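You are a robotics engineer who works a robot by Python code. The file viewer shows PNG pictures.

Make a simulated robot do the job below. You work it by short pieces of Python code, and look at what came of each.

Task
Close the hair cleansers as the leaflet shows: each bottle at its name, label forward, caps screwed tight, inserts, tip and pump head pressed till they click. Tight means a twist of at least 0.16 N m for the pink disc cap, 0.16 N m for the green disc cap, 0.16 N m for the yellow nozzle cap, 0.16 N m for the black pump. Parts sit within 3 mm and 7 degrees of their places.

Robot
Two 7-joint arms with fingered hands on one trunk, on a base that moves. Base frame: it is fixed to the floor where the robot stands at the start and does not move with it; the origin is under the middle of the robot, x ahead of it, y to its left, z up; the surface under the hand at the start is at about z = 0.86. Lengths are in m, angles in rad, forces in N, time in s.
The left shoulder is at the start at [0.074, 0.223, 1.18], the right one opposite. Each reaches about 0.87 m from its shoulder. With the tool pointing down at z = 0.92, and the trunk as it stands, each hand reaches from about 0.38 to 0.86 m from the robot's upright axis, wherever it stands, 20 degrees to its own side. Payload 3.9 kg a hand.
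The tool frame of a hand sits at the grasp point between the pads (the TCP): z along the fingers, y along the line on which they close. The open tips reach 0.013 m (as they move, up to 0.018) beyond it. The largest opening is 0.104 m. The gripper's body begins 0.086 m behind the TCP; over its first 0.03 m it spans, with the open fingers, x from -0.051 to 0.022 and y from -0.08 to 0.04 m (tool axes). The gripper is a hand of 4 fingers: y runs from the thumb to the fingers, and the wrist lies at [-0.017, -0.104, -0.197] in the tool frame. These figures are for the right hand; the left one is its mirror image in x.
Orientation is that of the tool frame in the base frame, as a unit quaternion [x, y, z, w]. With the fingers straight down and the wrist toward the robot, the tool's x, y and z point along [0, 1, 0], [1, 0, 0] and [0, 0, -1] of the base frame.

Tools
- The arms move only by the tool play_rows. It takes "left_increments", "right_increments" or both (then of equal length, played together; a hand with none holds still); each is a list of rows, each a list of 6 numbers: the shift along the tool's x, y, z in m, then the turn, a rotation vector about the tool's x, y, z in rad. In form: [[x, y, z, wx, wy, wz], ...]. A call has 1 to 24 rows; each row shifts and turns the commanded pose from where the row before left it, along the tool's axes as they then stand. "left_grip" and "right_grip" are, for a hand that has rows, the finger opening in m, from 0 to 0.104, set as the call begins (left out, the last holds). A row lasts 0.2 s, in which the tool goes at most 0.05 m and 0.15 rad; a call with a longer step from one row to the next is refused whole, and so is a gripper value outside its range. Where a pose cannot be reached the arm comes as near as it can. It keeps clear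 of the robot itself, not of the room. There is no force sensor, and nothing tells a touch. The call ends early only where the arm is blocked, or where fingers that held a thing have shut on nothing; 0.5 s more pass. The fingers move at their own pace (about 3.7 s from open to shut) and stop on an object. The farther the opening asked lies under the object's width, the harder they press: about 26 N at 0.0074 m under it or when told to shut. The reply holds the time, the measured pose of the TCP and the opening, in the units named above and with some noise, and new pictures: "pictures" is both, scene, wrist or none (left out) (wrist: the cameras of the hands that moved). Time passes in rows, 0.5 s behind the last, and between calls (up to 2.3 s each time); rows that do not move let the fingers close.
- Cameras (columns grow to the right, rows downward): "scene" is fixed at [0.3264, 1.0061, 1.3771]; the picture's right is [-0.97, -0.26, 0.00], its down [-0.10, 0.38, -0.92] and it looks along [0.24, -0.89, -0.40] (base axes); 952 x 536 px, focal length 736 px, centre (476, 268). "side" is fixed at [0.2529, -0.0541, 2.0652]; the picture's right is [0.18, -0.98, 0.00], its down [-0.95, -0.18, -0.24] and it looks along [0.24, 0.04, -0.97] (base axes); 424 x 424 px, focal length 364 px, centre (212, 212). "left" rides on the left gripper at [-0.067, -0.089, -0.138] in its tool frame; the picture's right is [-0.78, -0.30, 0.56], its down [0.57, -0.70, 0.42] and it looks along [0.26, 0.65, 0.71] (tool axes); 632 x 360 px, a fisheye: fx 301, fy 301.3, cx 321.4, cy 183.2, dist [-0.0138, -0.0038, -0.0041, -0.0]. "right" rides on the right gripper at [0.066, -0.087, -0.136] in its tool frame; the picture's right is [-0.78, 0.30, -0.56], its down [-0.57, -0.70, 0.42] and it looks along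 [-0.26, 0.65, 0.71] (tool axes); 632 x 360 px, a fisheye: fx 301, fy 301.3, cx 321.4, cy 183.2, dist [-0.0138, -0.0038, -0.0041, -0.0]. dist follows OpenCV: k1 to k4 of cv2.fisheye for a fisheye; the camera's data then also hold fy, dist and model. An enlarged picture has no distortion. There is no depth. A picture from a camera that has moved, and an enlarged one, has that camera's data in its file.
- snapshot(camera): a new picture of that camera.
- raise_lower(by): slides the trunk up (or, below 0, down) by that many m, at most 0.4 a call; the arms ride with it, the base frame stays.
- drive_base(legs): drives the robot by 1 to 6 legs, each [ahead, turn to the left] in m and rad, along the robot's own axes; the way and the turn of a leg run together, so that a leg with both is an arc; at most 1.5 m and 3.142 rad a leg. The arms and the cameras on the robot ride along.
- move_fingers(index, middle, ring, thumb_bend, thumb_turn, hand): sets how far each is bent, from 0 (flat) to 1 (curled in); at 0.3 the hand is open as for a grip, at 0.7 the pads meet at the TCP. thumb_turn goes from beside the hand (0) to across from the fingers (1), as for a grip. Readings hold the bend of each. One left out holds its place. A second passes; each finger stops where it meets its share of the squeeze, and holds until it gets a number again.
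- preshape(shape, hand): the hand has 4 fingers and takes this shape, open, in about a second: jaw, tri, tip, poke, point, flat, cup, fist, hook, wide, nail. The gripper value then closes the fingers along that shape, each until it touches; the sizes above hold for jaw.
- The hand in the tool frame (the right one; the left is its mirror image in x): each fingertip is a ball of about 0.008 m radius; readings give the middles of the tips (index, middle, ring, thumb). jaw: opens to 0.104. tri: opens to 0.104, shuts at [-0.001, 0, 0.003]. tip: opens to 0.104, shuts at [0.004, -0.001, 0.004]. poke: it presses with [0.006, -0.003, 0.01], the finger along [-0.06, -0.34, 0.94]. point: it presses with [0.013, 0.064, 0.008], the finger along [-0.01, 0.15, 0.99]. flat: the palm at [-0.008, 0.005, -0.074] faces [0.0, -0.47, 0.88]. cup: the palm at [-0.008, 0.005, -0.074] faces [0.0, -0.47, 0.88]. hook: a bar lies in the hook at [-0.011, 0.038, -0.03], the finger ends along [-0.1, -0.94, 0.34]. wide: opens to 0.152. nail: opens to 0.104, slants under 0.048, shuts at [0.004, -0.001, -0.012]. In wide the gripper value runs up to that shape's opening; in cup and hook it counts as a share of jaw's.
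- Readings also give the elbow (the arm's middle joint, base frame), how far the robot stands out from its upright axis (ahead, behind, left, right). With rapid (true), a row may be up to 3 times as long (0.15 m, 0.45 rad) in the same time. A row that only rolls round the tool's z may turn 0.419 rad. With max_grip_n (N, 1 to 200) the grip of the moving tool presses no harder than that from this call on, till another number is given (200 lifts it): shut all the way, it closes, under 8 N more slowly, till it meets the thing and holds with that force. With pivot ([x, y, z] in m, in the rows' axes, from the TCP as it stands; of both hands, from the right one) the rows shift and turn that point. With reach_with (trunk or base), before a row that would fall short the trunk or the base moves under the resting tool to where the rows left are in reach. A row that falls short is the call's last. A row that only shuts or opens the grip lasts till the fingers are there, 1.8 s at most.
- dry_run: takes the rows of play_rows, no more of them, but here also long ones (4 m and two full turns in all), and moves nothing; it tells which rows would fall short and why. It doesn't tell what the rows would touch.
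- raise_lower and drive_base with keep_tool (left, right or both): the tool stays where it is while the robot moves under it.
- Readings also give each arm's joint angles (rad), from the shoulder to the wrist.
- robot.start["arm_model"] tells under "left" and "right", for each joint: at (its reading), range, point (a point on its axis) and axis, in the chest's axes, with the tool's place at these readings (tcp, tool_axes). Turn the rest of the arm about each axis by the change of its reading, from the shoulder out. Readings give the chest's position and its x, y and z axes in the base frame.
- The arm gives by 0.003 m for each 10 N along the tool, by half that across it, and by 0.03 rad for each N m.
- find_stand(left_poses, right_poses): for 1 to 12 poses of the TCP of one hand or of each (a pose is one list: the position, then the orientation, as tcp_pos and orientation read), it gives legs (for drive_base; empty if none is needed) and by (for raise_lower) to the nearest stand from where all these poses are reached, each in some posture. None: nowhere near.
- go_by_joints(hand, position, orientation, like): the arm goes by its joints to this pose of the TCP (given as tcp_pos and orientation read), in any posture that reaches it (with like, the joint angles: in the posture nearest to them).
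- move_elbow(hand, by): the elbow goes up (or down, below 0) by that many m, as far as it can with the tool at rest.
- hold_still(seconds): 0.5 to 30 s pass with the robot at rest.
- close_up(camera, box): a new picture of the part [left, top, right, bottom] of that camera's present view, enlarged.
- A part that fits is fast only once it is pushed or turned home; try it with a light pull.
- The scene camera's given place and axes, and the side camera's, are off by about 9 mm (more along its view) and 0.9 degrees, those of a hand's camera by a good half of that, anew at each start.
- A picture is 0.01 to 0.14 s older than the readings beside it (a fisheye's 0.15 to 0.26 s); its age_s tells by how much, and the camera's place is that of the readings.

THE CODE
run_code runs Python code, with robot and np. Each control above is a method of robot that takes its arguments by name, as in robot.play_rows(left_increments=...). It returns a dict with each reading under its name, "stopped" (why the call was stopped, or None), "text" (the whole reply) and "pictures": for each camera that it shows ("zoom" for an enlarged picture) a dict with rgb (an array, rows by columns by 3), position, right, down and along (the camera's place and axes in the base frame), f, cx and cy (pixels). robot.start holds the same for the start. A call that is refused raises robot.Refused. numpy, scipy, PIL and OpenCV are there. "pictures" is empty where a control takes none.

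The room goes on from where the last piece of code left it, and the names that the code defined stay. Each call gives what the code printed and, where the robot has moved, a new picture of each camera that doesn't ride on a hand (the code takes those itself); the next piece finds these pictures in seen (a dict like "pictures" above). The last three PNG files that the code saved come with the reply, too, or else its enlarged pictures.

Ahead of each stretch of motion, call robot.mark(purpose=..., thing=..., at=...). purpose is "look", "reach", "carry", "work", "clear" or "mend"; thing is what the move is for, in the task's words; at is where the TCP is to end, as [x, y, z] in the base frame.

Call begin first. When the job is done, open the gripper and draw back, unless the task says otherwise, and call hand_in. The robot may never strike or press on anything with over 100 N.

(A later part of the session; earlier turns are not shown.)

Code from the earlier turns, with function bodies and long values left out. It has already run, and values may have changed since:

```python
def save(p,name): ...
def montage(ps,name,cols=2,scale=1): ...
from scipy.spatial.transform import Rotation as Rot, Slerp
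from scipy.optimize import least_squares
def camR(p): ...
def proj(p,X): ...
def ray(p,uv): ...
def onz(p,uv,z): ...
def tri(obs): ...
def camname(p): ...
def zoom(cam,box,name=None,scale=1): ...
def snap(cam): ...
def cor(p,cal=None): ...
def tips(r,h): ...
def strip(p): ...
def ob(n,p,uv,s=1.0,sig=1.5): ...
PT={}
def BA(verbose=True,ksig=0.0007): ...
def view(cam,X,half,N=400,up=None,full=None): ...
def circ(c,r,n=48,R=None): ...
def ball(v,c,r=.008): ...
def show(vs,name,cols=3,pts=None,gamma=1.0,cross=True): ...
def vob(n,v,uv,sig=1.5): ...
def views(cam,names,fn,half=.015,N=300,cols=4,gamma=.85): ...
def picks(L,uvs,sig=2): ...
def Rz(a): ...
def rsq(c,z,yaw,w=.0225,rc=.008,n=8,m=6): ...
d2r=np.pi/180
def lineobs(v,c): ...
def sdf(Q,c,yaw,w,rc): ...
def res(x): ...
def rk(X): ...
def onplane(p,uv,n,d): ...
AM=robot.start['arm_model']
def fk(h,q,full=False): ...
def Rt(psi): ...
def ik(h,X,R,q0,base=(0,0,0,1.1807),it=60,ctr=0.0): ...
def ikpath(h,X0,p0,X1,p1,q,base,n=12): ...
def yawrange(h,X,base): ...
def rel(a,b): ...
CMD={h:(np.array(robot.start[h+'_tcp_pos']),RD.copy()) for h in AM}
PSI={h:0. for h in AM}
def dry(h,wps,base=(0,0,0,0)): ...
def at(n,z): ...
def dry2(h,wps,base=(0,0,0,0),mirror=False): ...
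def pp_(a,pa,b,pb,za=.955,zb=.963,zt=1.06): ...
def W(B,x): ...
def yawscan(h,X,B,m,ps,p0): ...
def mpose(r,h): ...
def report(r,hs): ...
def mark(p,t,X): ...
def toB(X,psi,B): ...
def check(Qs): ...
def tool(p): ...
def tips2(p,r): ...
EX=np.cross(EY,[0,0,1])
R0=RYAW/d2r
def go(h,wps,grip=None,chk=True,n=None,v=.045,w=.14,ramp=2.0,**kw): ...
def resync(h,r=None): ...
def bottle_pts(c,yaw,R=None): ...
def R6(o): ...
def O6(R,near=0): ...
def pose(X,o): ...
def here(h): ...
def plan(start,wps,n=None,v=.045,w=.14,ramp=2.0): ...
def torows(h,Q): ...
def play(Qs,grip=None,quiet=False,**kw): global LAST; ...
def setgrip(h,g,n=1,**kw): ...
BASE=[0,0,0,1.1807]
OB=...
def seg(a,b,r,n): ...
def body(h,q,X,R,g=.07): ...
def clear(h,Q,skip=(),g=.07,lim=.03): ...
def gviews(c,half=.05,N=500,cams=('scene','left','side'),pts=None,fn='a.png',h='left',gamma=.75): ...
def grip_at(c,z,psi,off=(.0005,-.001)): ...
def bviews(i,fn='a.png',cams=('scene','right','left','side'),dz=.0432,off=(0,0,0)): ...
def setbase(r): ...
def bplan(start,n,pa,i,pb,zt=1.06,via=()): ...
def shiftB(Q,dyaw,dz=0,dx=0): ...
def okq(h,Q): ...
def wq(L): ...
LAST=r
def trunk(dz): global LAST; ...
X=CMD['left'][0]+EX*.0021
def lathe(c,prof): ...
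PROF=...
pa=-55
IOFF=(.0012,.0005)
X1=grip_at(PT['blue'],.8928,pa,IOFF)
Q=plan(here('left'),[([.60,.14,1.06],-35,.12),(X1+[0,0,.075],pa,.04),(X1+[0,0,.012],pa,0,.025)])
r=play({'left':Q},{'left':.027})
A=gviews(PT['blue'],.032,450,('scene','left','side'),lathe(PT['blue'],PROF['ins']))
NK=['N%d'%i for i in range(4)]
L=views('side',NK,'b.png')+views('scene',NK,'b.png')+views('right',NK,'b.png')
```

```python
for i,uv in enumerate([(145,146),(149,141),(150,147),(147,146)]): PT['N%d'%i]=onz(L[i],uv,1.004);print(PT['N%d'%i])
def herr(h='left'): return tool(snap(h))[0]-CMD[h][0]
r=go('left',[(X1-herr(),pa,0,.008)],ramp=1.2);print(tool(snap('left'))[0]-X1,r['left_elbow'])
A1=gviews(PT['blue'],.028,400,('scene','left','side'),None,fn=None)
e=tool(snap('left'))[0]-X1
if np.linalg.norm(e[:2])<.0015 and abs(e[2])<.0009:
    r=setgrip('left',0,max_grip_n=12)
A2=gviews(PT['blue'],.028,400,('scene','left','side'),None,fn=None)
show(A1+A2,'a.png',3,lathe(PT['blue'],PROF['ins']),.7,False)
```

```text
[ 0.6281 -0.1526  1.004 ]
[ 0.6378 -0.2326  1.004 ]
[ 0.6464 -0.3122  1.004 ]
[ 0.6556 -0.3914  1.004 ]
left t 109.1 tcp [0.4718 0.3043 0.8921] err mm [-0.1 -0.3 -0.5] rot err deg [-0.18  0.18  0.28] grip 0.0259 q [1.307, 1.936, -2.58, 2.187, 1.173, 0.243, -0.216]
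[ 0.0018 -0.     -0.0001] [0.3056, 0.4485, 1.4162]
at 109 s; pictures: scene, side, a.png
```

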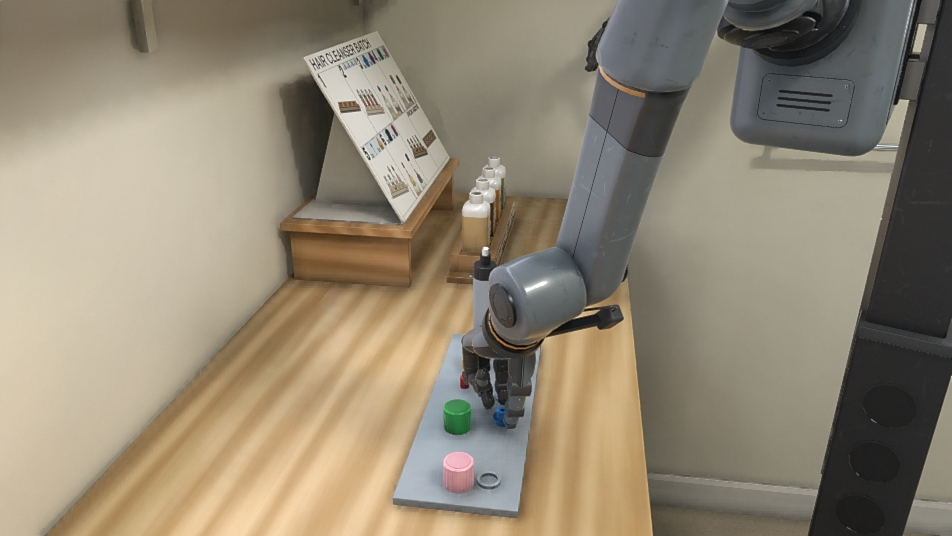

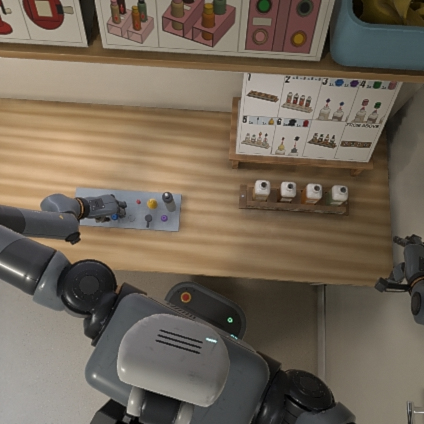

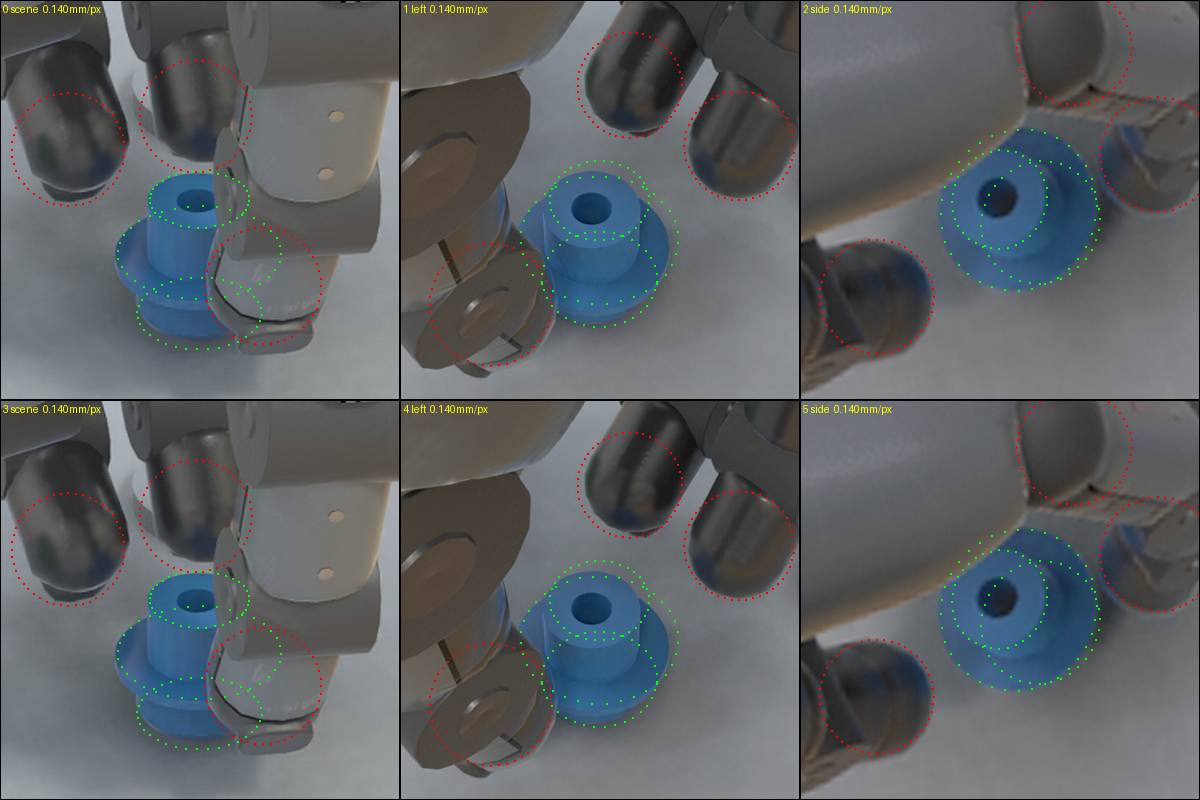

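```python
Xt,Rt_=tool(snap('left'));b=onz(A2[1],(191,209),PT['blue'][2]-.0012);bt=Rt_.T@(b-Xt);print('insert in tool',bt)
d=Rt_@[bt[0]-IOFF[0],bt[1]-IOFF[1],0];d[2]=-.0016;print(d)
r=go('left',[(CMD['left'][0]+d,pa,0,.008)],n=1,chk=False)
r=setgrip('left',0,max_grip_n=12)
A2=gviews(PT['blue'],.028,450,('scene','left','side'),lathe(PT['blue'],PROF['ins']))
```

```text
insert in tool [ 0.0003 -0.0019  0.0036]
[-0.0021  0.0014 -0.0016]
left t 109.6 tcp [0.4684 0.3046 0.8913] err mm [-1.4 -1.5  0.3] rot err deg [-0.07  0.22  0.28] grip 0.0259 q [1.302, 1.936, -2.58, 2.19, 1.187, 0.246, -0.232]
left t 111.1 tcp [0.4683 0.3046 0.8913] err mm [-1.5 -1.5  0.3] rot err deg [-0.07  0.22  0.28] grip 0.0058 q [1.302, 1.936, -2.58, 2.189, 1.187, 0.246, -0.232]
  tips [[-0.0067, 0.0088, 0.0043], [0.0113, 0.0115, 0.0032], [0.029, -0.0073, -0.0594], [0.0, -0.0111, 0.0021]] [0.68, 0.68, 0.99, 0.67, 1.0]
at 111 s; pictures: scene, side, a.png
```

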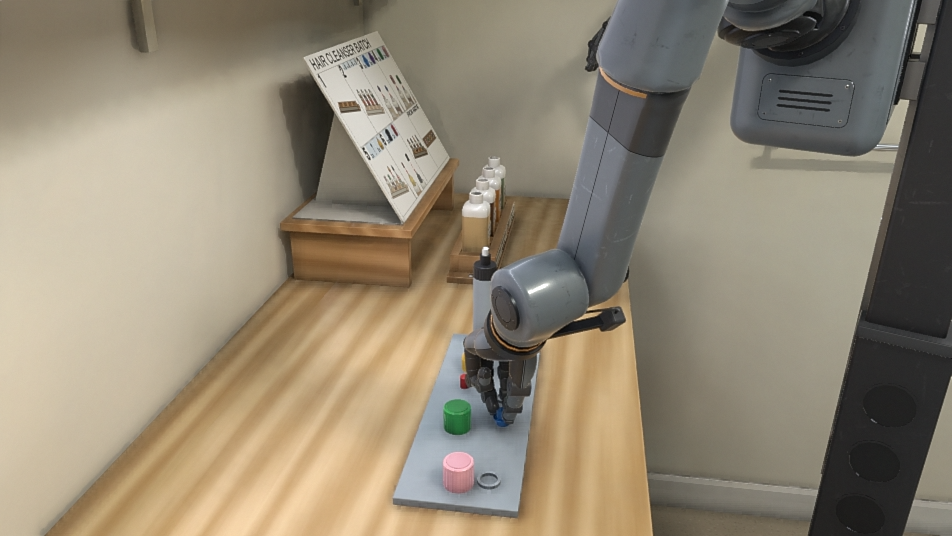

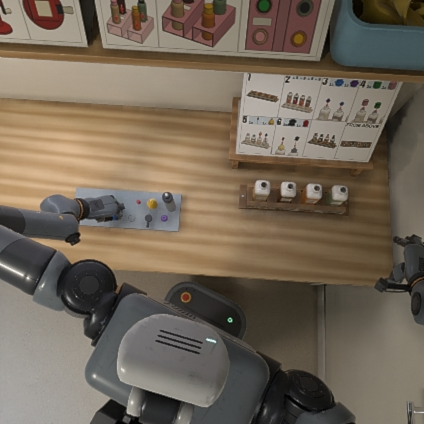

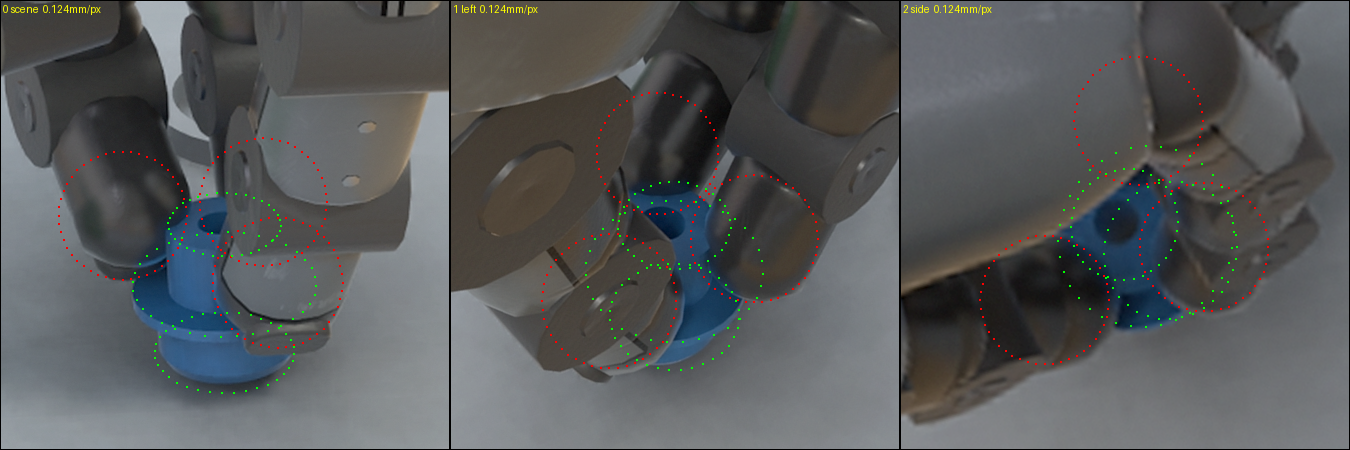

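```python
del OB['blue']
X=CMD['left'][0];IO2=(.0008,-.0003)
X2=grip_at(PT['N1'],1.029,pa,IO2)
Q=plan(here('left'),[(X+[0,0,.06],pa,.035,.02),([.625,.15,1.03],pa,.1,.038),([.635,-.10,1.055],pa,.08,.038),(X2+[0,0,.024],pa,.012,.03),(X2,pa,0,.012)])
print(len(Q),clear('left',Q,g=.012));assert check({'left':Q})
mark('carry','blue insert',X2-[0,0,.014])
r=play({'left':Q});print(r['left_fingertips'],r['left_elbow'])
PROF['ins']=[(.007,0),(.0115,-.009),(.0115,-.0105),(.0088,-.0175),(.0075,-.019)]
def pviews(top,k,neck,half=.025,cams=('scene','right','left'),N=480,fn='a.png',zc=None,gamma=.7,R=None):
    top=np.array(top);c=top+[0,0,PROF[k][-1][1]+.005] if zc is None else np.array([*top[:2],zc])
    A=[view(cam,c,half,N) for cam in cams]
    if fn: show(A,fn,len(cams),lathe(top,PROF[k])+([circ(neck,.0112)] if neck is not None else []),gamma,False)
    return A
A=pviews(at('N1',1.028),'ins',PT['N1']);print(herr())
```

```text
24 {'table': (0.018, 'thumb', 0), 'gcap': (0.014, 'fing', 0), 'N1': (0.011, 'thumb', 23), 'P1': (0.029, 'thumb', 23)}
left t 117.0 tcp [ 0.6368 -0.2343  1.0287] err mm [-0.5 -1.  -0.3] rot err deg [ 0.03 -0.11  0.02] grip 0.0051 q [0.595, 0.105, -0.337, 1.478, -2.719, 1.319, 3.005]
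[[-0.0071, 0.0085, 0.0036], [0.0113, 0.0115, 0.0032], [0.0303, -0.0047, -0.0645], [0.0002, -0.0107, 0.0022]] [0.4054, 0.1329, 1.115]
[-0.001  -0.001  -0.0005]
at 117 s; pictures: scene, side, a.png
```

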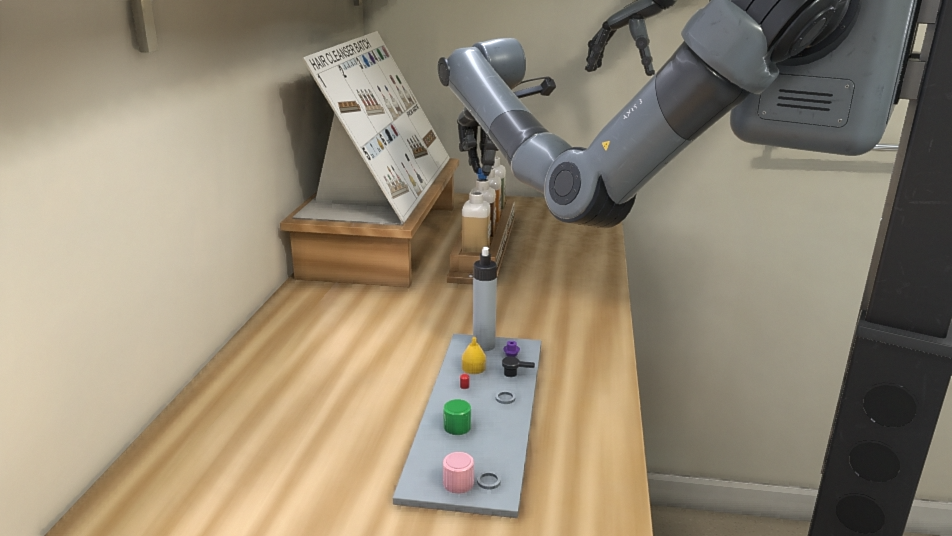

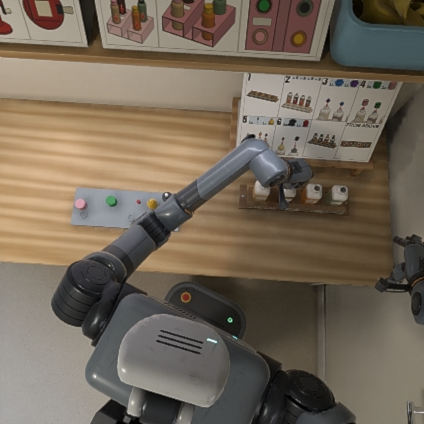

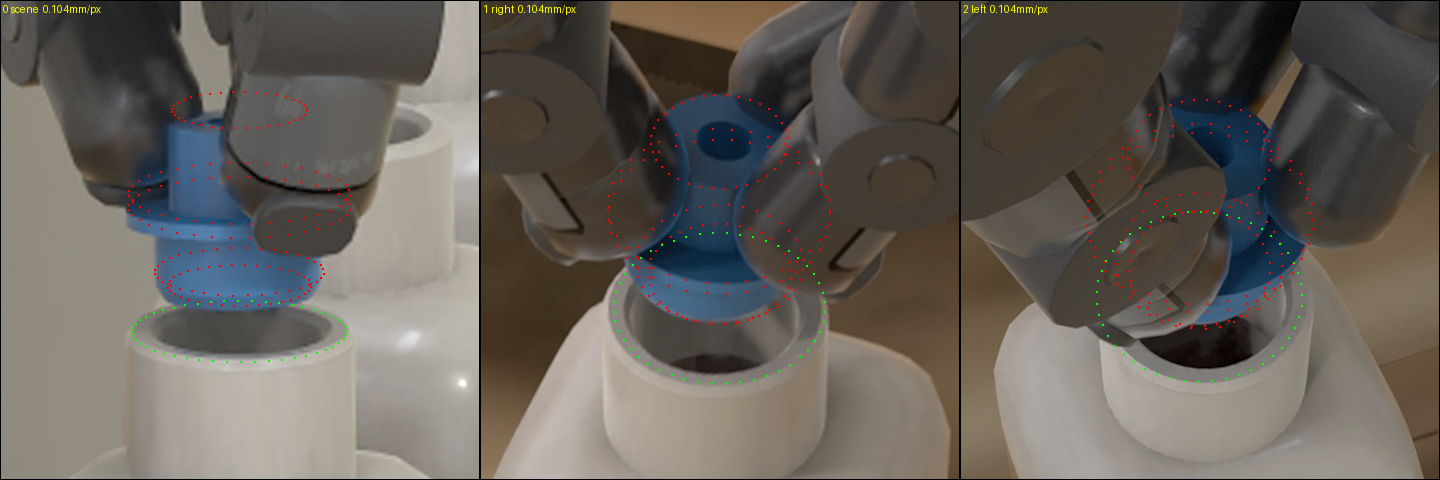

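```python
def tilted(h,rv_deg,pivot,shift=(0,0,0)):
    Rr=Rot.from_rotvec(np.array(rv_deg)*d2r).as_matrix();X,R=CMD[h];pivot=np.array(pivot)
    return pivot+Rr@(X-pivot)+shift,O6(Rr@R,PSI[h])
X,o=tilted('left',[-4.2,-.8,0],at('N1',1.009),[0,-.0002,0])
Q=plan(here('left'),[(X-[0,0,.002],o,.001,.003),(X-[0,0,.014],o,0,.003)],ramp=1)
print(len(Q),okq('left',Q),okq('left',np.r_[Q,wq([(X-[0,0,.022],o)])]),LAST['text'].split('\n')[17:20])
```

```text
6 ok ok ["left joints allow a turn about the tool's z of: [1.571, 0.0]", 'trunk travel left (down, up): [-0.793, 0.147]', 'robot x, y, heading: [0.0899, -0.0057, -0.279]']
at 117 s; pictures: scene, side
```

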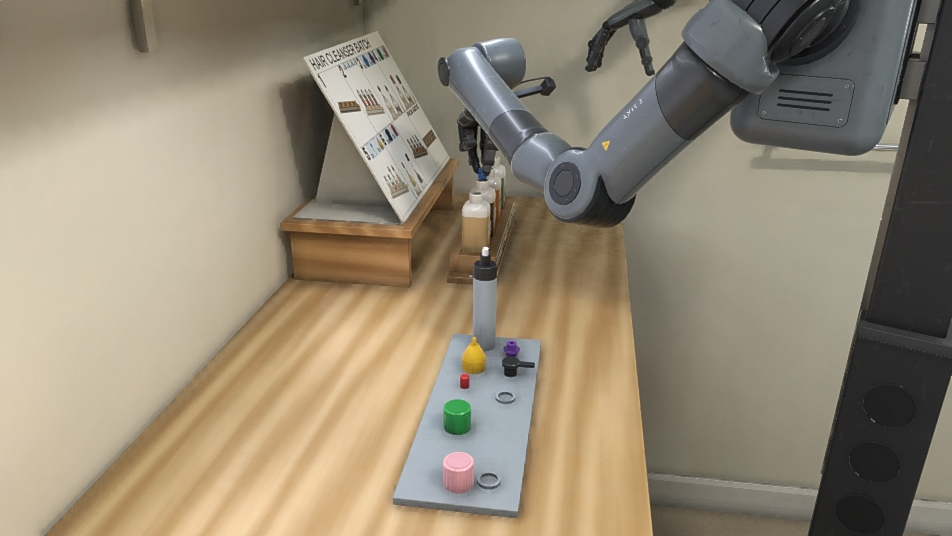

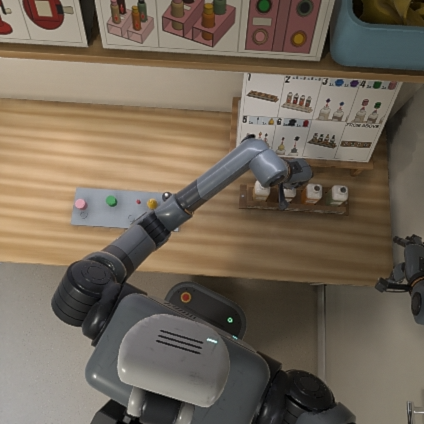

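```python
mark('work','blue insert',X-[0,0,.014])
r=play({'left':Q});print(r['left_fingertips'],r['left_elbow'],herr())
A=pviews(at('N1',1.0145),'ins',PT['N1'])
```

```text
left t 118.6 tcp [ 0.6373 -0.2331  1.0177] err mm [ 0.2 -1.1  2.7] rot err deg [-0.09 -0.07  0.06] grip 0.0051 q [0.543, 0.136, -0.349, 1.496, -2.665, 1.218, 2.997]
[[-0.0071, 0.0085, 0.0036], [0.0105, 0.01, 0.0029], [0.0303, -0.0047, -0.0645], [0.0, -0.0123, 0.0042]] [0.3988, 0.1479, 1.1055] [-0.0006 -0.0019  0.0037]
at 119 s; pictures: scene, side, a.png
```

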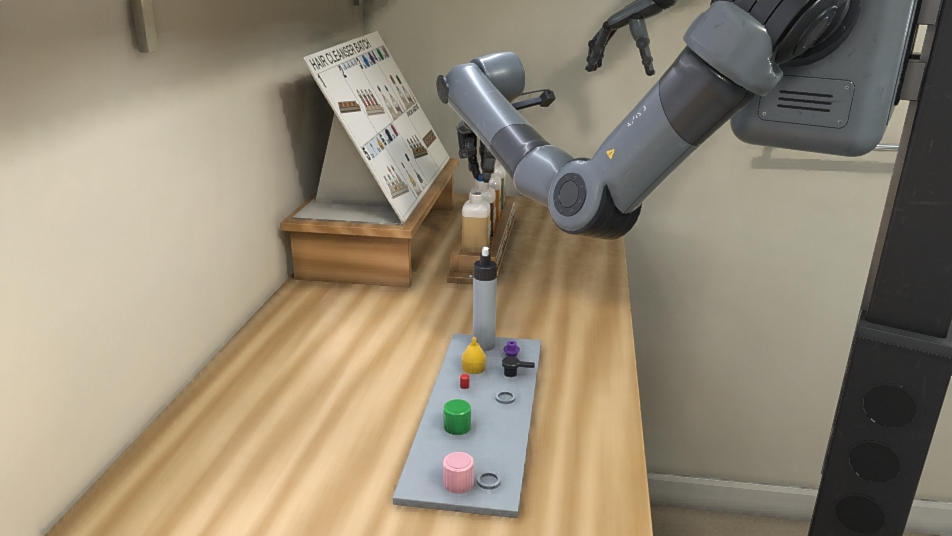

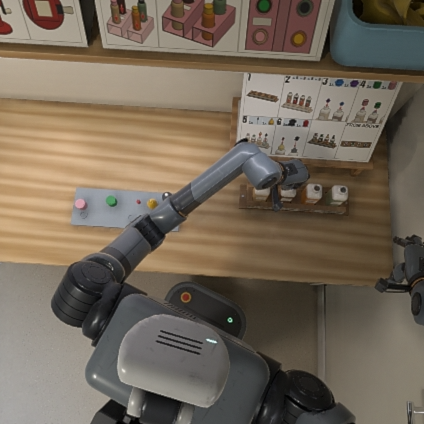

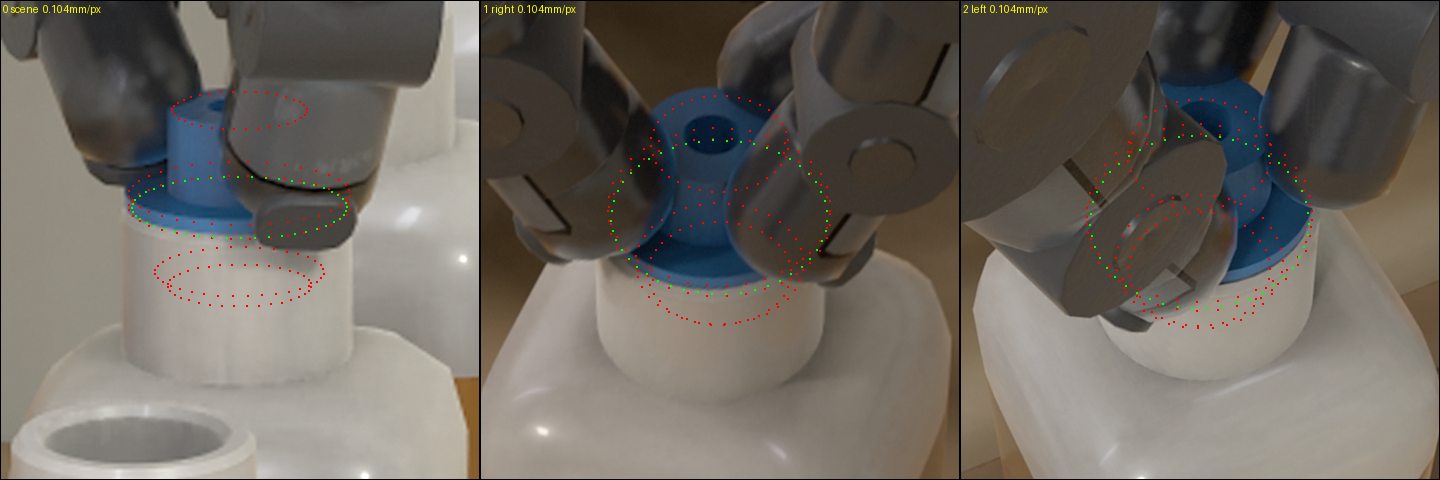

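```python
def dz(d,h='left',n=None,sp=.003,**kw):
    X,o=here(h);r=go(h,[(X+[0,0,d],o,0,sp)],n=n,ramp=1,chk=False,**kw);print('   cmd z',CMD[h][0][2].round(4),'cam err',(herr(h)*1000).round(1),r[h+'_fingertips']);return r
top=at('N1',1.0145)
A0=pviews(top,'ins',None,.018,('scene','right'),400,None,1.003)
dz(-.005)
A1=pviews(top,'ins',None,.018,('scene','right'),400,None,1.003)
dz(.011,sp=.005)
A2=pviews(top,'ins',None,.018,('scene','right'),400,None,1.003)
show([A0[0],A1[0],A2[0],A0[1],A1[1],A2[1]],'a.png',3,[circ(PT['N1'],.0112),circ(PT['N1']-[0,0,.0155],.012)],.7,False)
```

```text
left t 119.4 tcp [ 0.6356 -0.2326  1.0168] err mm [-1.5 -0.6  6.8] rot err deg [-0.24 -0.36 -0.04] grip 0.0064 q [0.538, 0.136, -0.351, 1.494, -2.663, 1.208, 2.993]
   cmd z 1.01 cam err [-0.3 -1.1  6.5] [[-0.0071, 0.0085, 0.0036], [0.0117, 0.0111, 0.0034], [0.0303, -0.0047, -0.0645], [-0.0002, -0.0105, 0.0021]]
left t 120.6 tcp [ 0.6376 -0.2319  1.0208] err mm [ 0.5  0.1 -0.2] rot err deg [ 0.13 -0.    0.06] grip 0.0066 q [0.548, 0.138, -0.346, 1.499, -2.662, 1.23, 2.998]
   cmd z 1.021 cam err [-0.3 -0.8  0.3] [[-0.0074, 0.0097, 0.0043], [0.0117, 0.0111, 0.0034], [0.0303, -0.0047, -0.0645], [-0.0002, -0.0105, 0.0021]]
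at 121 s; pictures: scene, side, a.png
```

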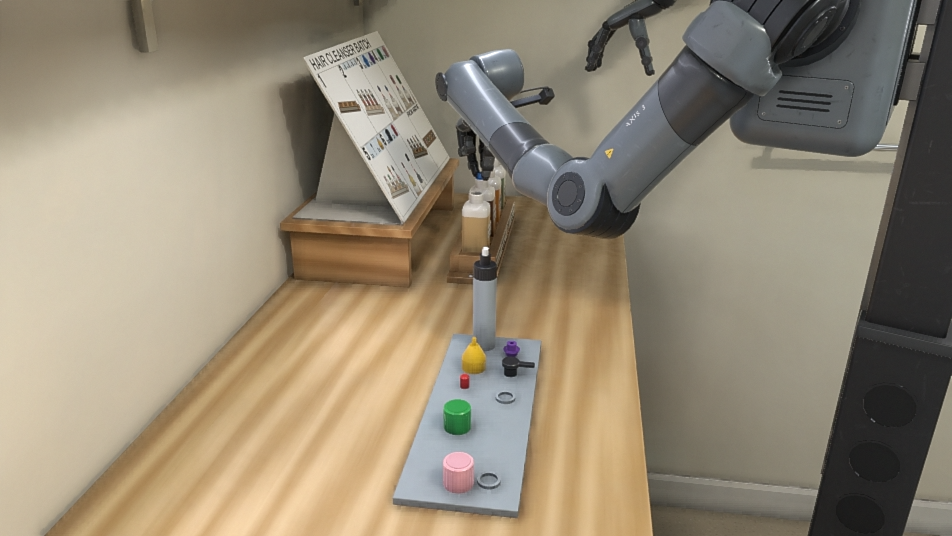

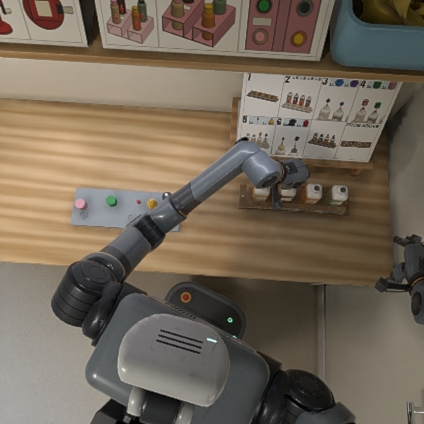

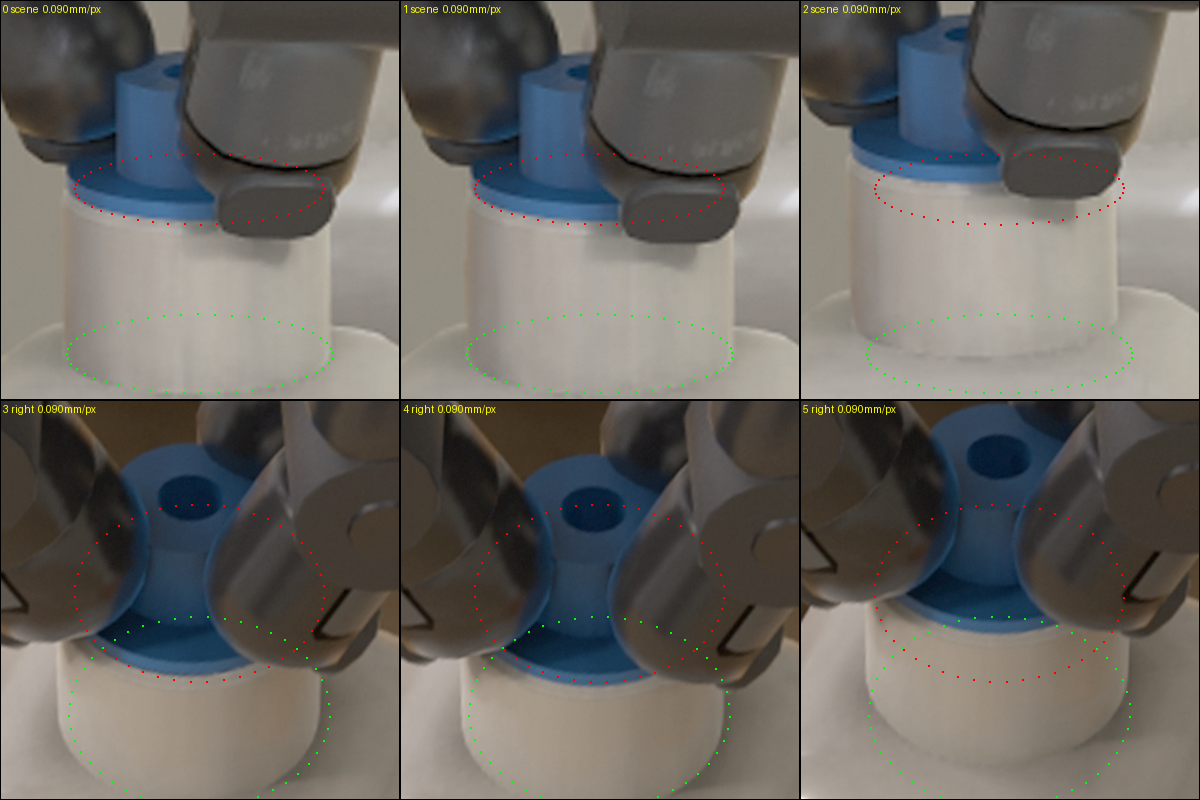

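```python
X,o=here('left');go('left',[(X+[-.0012,0,-.004],o,0,.005)],ramp=1,chk=False)
mark('clear','blue insert',at('N1',1.05))
setgrip('left',.027)
OB['N1']=(at('N1',1.015),.012)
X,o=here('left');pa=60
X1=grip_at(PT['purple'],.8912,pa,IOFF)
for name,w in [('direct',[([.55,-.13,1.05],-20,.06),([.485,.03,.98],45,.06)]),('low first',[([.54,-.15,1.04],-55,.05),([.49,-.03,.93],-45,.04),([.48,.05,.93],55,.02)])]:
    Qa=plan(here('left'),[(X+[0,0,.035],-55,.02)]+w+[(X1+[-.012,0,.04],pa,.015),(X1,pa)])
    Qb=plan((X1,pa),[(X1+[-.012,0,.04],pa,.015),([.485,.03,.97],50,.05),(at(0,1.06),0,.015),(at(0,1.02),0)])
    print(name,okq('left',Qa),okq('left',np.r_[Qa,Qb]))
```

```text
left t 121.3 tcp [ 0.6366 -0.2326  1.0163] err mm [ 0.7 -0.6 -0.7] rot err deg [ 0.02 -0.04 -0.05] grip 0.0065 q [0.541, 0.136, -0.349, 1.499, -2.665, 1.222, 2.998]
left t 122.9 tcp [ 0.6362 -0.2323  1.0163] err mm [ 0.3 -0.3 -0.7] rot err deg [-0.02  0.07 -0.06] grip 0.027 q [0.541, 0.136, -0.349, 1.499, -2.665, 1.223, 2.998]
  tips [[-0.009, 0.0208, 0.0038], [0.0114, 0.0215, 0.0045], [0.03, -0.007, -0.0533], [0.0006, -0.0222, 0.003]] [0.6, 0.6, 0.95, 0.59, 1.0]
direct row 3, 4, 5, 6, 7, 8, 9, 10, 11, 12, 13, 14, 15, 16, 17 (row 3: joint 5, 7  row 3, 4, 5, 6, 7, 8, 9, 10, 11, 12, 13, 14, 15, 16, 17, 18, 19, 20, 21, 22
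low first row 9, 10, 11, 12, 13, 14, 15, 16, 17, 18, 19, 20, 21, 24 (row 9: joint 5,  row 6, 7, 8, 9, 10, 11, 12, 13, 14, 15, 16, 17, 18, 19, 20, 21, 22, 23, 24
at 123 s; pictures: scene, side
```

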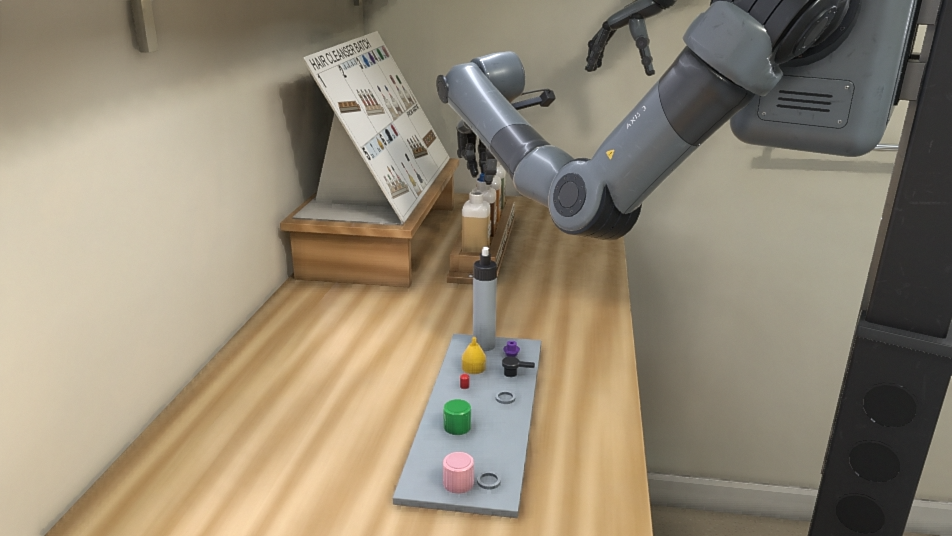

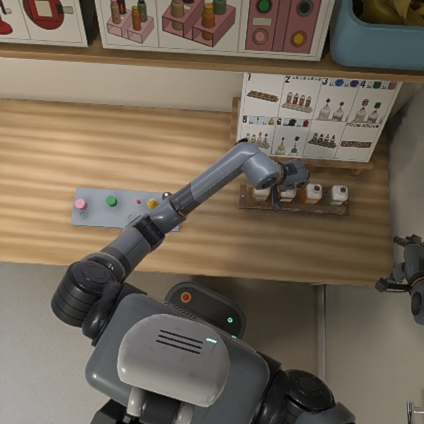

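```python
A_=np.array([.56,-.16,1.085])
Qa=plan(here('left'),[(X+[0,0,.04],-56,.02,.025),(A_,-62)])
print(okq('left',Qa),clear('left',Qa,g=.027,skip=('N1','P1')))
assert check({'left':Qa})
r=play({'left':Qa});print(r['left_elbow'])
q0=np.array(r['left_joint angles'])
for B_,pB in [([.53,-.04,1.08],10),([.55,-.06,1.08],-20),([.54,0,1.08],35)]:
  for seed in ([1.0,.8,-1.2,2.0,.9,-1.0,1.0],[1.3,1.2,-1.7,2.1,.5,-.8,1.5]):
    qf,e=ik('left',B_,R6(pB),seed,BASE);print(B_,pB,qf.round(2),round(e,4))
    out=[]
    for s in np.linspace(0,1,7)[1:-1]:
        x=Rz(BASE[2])@fk('left',q0*(1-s)+qf*s)[0]+[BASE[0],BASE[1],BASE[3]];out.append(x.round(2))
    print('   ',out)
```

```text
ok {}
left t 124.5 tcp [ 0.5592 -0.1614  1.0842] err mm [-0.8 -1.4 -0.8] rot err deg [-0.11 -0.03  0.49] grip 0.0271 q [0.431, 0.255, -0.314, 1.93, -2.562, 1.562, 3.0]
[0.3835, 0.1948, 1.096]
[0.53, -0.04, 1.08] 10 [ 1.    0.8  -1.2   2.    0.75 -1.    1.67] 0.2868
    [array([ 0.48, -0.25,  1.18]), array([ 0.41, -0.27,  1.29]), array([ 0.43, -0.28,  1.37]), array([ 0.52, -0.3 ,  1.36]), array([ 0.59, -0.3 ,  1.24])]
[0.53, -0.04, 1.08] 10 [ 1.35  0.94 -1.66  2.1   0.85 -1.36  2.04] 0.1198
    [array([ 0.45, -0.26,  1.19]), array([ 0.36, -0.29,  1.3 ]), array([ 0.38, -0.31,  1.35]), array([ 0.48, -0.33,  1.3 ]), array([ 0.58, -0.27,  1.15])]
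[0.55, -0.06, 1.08] -20 [ 1.    0.99 -1.36  2.    0.66 -1.    1.35] 0.1364
    [array([ 0.48, -0.24,  1.16]), array([ 0.42, -0.27,  1.25]), array([ 0.44, -0.28,  1.31]), array([ 0.54, -0.29,  1.28]), array([ 0.63, -0.24,  1.16])]
[0.55, -0.06, 1.08] -20 [ 1.04  0.98 -1.34  2.1   0.67 -1.19  1.41] 0.1009
    [array([ 0.48, -0.25,  1.18]), array([ 0.41, -0.28,  1.28]), array([ 0.44, -0.28,  1.34]), array([ 0.53, -0.29,  1.31]), array([ 0.62, -0.24,  1.18])]
[0.54, 0, 1.08] 35 [ 0.57  1.17 -1.07  2.    0.56 -1.    1.91] 0.2433
    [array([ 0.5 , -0.22,  1.15]), array([ 0.47, -0.24,  1.22]), array([ 0.52, -0.23,  1.27]), array([ 0.62, -0.2 ,  1.24]), array([ 0.71, -0.11,  1.11])]
[0.54, 0, 1.08] 35 [ 1.98  0.65 -2.14  2.1   1.45 -1.36  2.65] 0.0866
    [array([ 0.38, -0.28,  1.22]), array([ 0.25, -0.29,  1.33]), array([ 0.23, -0.33,  1.36]), array([ 0.32, -0.39,  1.25]), array([ 0.48, -0.3 ,  1.08])]
at 125 s; pictures: scene, side
```

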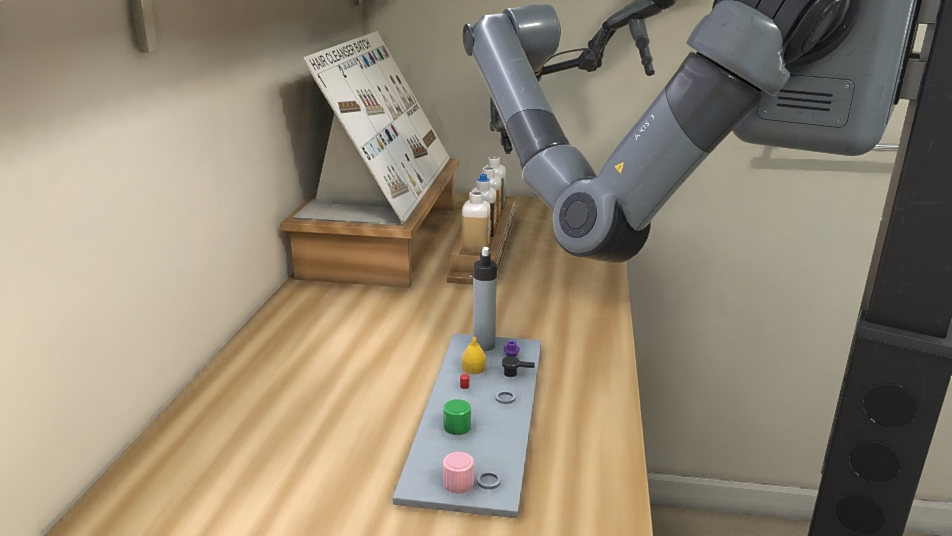

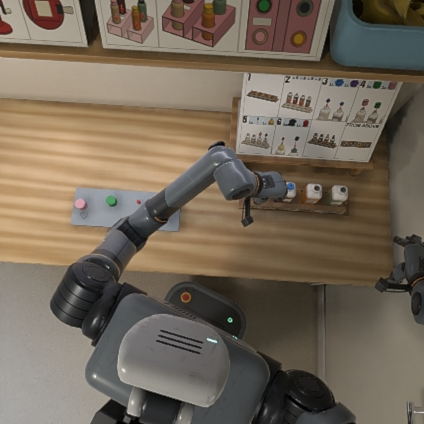

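```python
def ik(h,X,R,q0,base=(0,0,0,1.1807),it=60):
    B=Rz(base[2]);X=B.T@(np.array(X)-[base[0],base[1],base[3]]);R=B.T@R
    rg=np.array(AM[h]['range']);q0=np.clip(np.array(q0,float),rg[:,0]+1e-3,rg[:,1]-1e-3)
    def f(q):
        x,r=fk(h,q);return np.r_[x-X,.3*Rot.from_matrix(r@R.T).as_rotvec(),.004*(q-q0)]
    def J(q):
        x,r,p,a=fk(h,q,True);return np.r_[np.cross(a,x-p).T,.3*a.T,.004*np.eye(7)]
    s=least_squares(f,q0,J,bounds=(rg[:,0],rg[:,1]),max_nfev=it);return s.x,np.linalg.norm(s.fun[:6])
B_=np.array([.535,-.10,1.085]);pB=30
qf,e=ik('left',B_,R6(pB),[1.0,.8,-1.2,2.0,.7,-1.2,1.5],BASE);print(qf,e,fk('left',qf,True)[2][3])
assert e<.002
mark('reach','purple insert',X1)
try:
    r=robot.go_by_joints(hand='left',position=B_.tolist(),orientation=Rot.from_matrix(R6(pB)).as_quat().tolist(),like=qf.round(3).tolist());LAST=r
    CMD['left']=pose(B_,pB);PSI['left']=pB;report(r,['left','right']);print(r['left_elbow'],r['chest position'],r['text'].split('\n')[-1])
except robot.Refused as ex: print('refused',ex)
```

```text
[ 1.2785  0.6973 -1.4319  2.2315  0.9522 -2.0071  2.537 ] 0.00017260696429932922 [ 0.3569  0.3221 -0.0337]
left t 130.2 tcp [ 0.5346 -0.0999  1.0856] err mm [-0.4  0.1  0.6] rot err deg [-0.16 -0.04 -0.  ] grip 0.0271 q [1.33, 0.71, -1.471, 2.239, 0.988, -1.967, 2.566]
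right t 130.2 tcp [ 0.4268 -0.47    1.1801] err mm [-0.5 -0.5  0.8] rot err deg [0.03 0.01 0.03] grip 0.1037 q [0.572, 2.304, -0.817, 2.175, -1.246, 0.511, -2.845]
[0.5271, 0.1983, 1.3206] [0.0926, -0.0096, 1.3403] chest axes: [[0.9614, -0.2751, -0.0001], [0.2751, 0.9614, 0.0001], [0.0001, -0.0001, 1.0]]
at 130 s; pictures: scene, side
```

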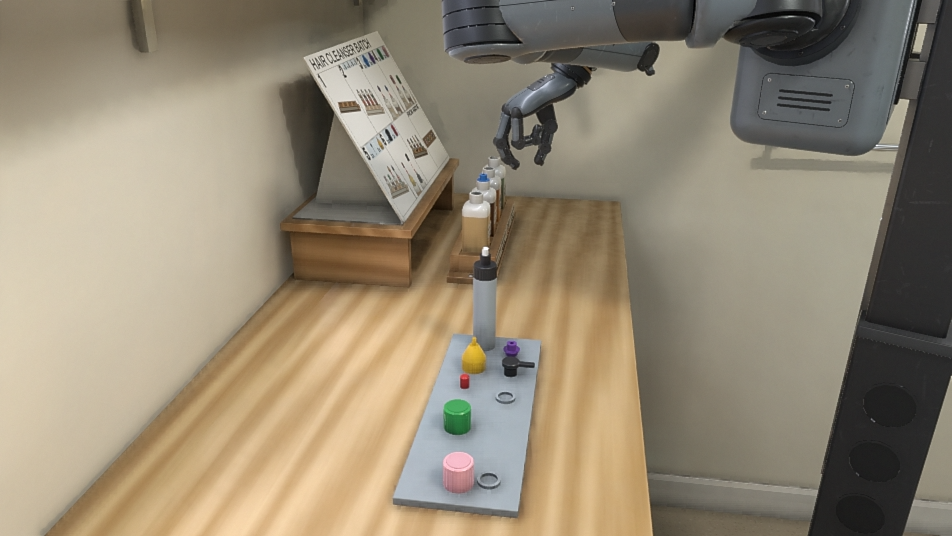

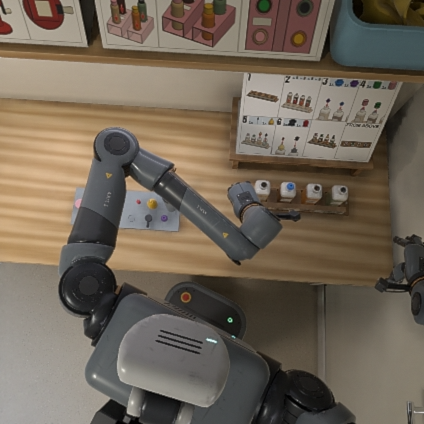

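```python
pa=62
X1=grip_at(PT['purple'],.8912,pa,IOFF)
for ty in (0,-5):
    o=[pa,ty]
    Qa=plan(here('left'),[([.47,.03,.965],[52,ty],.05),(X1+[-.018,-.004,.035],o,.012,.035),(X1+[0,0,.012],o,0,.015)])
    Qd=plan((Qa[-1,:3],o),[(X1,o)])
    Qb=plan((X1,o),[(X1+[-.015,0,.035],o,.012),([.47,.03,.965],52,.05),(at(0,1.055),0,.015),(at(0,1.01),0)])
    print(len(Qa),okq('left',np.r_[Qa,Qd]),okq('left',np.r_[Qa,Qd,Qb]),clear('left',np.r_[Qa,Qd],g=.025,skip=('purple',)))
```

```text
12 ok ok {'pump': (0.005, 'palm', 11), 'yellow': (0.011, 'fing', 14), 'head': (0.007, 'fing', 14), 'table': (0.015, 'thumb', 14)}
12 ok ok {'pump': (0.009, 'fing', 11), 'yellow': (0.012, 'fing', 14), 'head': (0.007, 'fing', 13), 'table': (0.015, 'thumb', 14)}
at 130 s; pictures: scene, side
```

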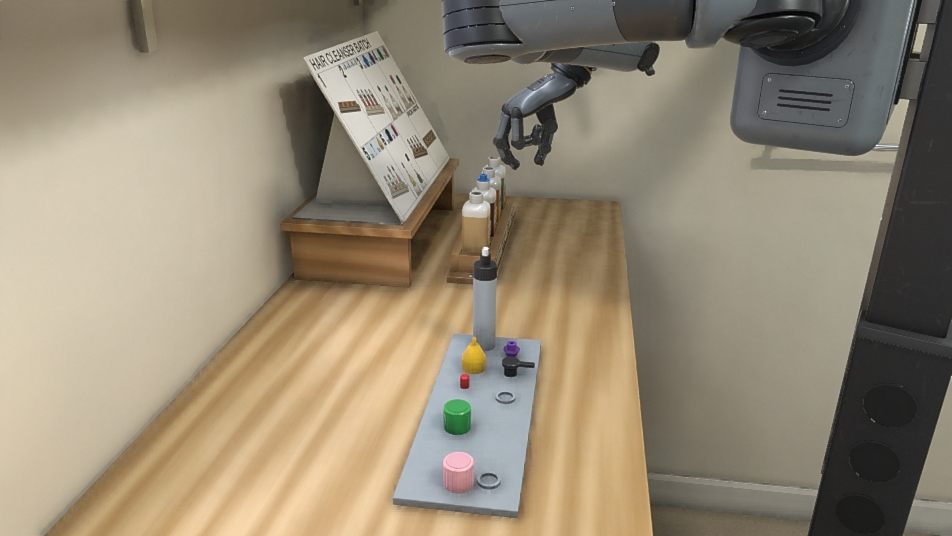

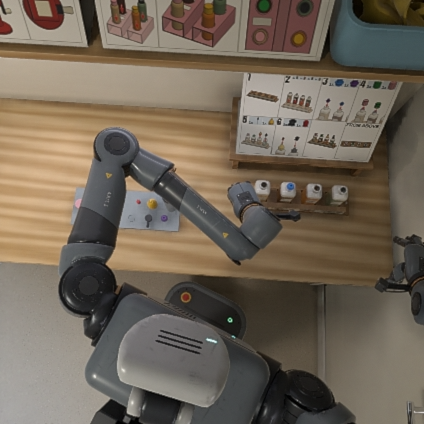

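```python
o=[pa,-3,-3.5]
X1=np.array([*PT['purple'][:2],.8880])-R6(o)@[IOFF[0],IOFF[1],.0035]
Qa=plan(here('left'),[([.47,.03,.965],[52,-3,-3.5],.05),(X1+[-.018,-.004,.035],o,.012,.035),(X1+[0,0,.008],o,0,.012)])
print(clear('left',Qa,g=.025,skip=('purple',)));assert check({'left':Qa})
r=play({'left':Qa},{'left':.024});print(r['left_fingertips'],herr(),r['left_elbow'])
A=gviews(PT['purple']+[0,0,.004],.032,450,('scene','left','side'),lathe(PT['purple'],PROF['ins']))
L=views('left',['purple','yeltop','headtop','t_nr'],'b.png',half=.015,gamma=.7)
```

```text
{'pump': (0.009, 'palm', 11), 'yellow': (0.014, 'fing', 11), 'head': (0.008, 'fing', 11), 'table': (0.022, 'thumb', 11)}
12 rows: ['left hand would fall short: row 5 (row 5: joint 6, 7 at its end (1 is at the shoulder); short by 0.011 m and 0.035 rad; another posture of the arm reaches the last pose; with reach_with the robot looks for a place from which the rows are in reach)']
Traceback (most recent call last):
  File "code69", line 5, in <module>
    print(clear('left',Qa,g=.025,skip=('purple',)));assert check({'left':Qa})
                                                           ~~~~~^^^^^^^^^^^^^
AssertionError
at 130 s; pictures: scene, side
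```

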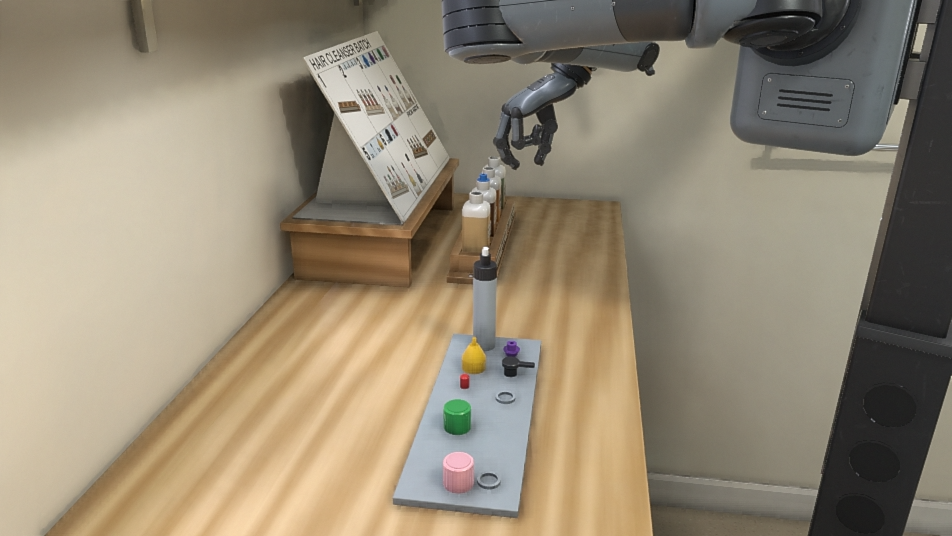

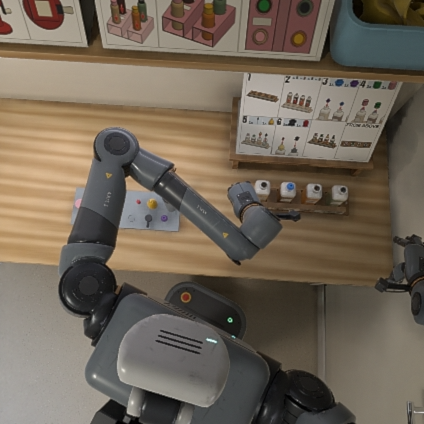

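```python
Qa=plan(here('left'),[([.468,.03,.955],[35,0,0],.05),(X1+[-.02,-.006,.035],[58,-3,-3],.012,.035),(X1+[0,0,.008],o,0,.012)])
cl=clear('left',Qa,g=.025,skip=('purple',));print(cl);assert check({'left':np.r_[Qa,wq([(X1,o)])]}) and min(v[0] for v in cl.values())>.005
r=play({'left':Qa},{'left':.024});print(r['left_fingertips'],herr(),r['left_elbow'])
A=gviews(PT['purple']+[0,0,.004],.032,450,('scene','left','side'),lathe(PT['purple'],PROF['ins']))
L=views('left',['purple','yeltop','headtop','t_nr'],'b.png',half=.015,gamma=.7)
```

```text
{'pump': (0.009, 'palm', 11), 'yellow': (0.014, 'fing', 11), 'head': (0.008, 'fing', 11), 'table': (0.022, 'thumb', 11)}
left t 133.0 tcp [0.4961 0.1409 0.8998] err mm [-0.6 -0.5  0.3] rot err deg [ 0.11  0.07 -0.24] grip 0.0244 q [0.766, 1.122, -1.747, 2.307, 0.475, -1.817, 3.007]
[[-0.0091, 0.02, 0.0043], [0.0103, 0.0206, 0.0043], [0.03, -0.007, -0.0533], [-0.0003, -0.0198, 0.0024]] [-0.0001 -0.0005  0.0005] [0.4395, 0.3617, 1.2483]
at 133 s; pictures: scene, side, a.png, b.png
```

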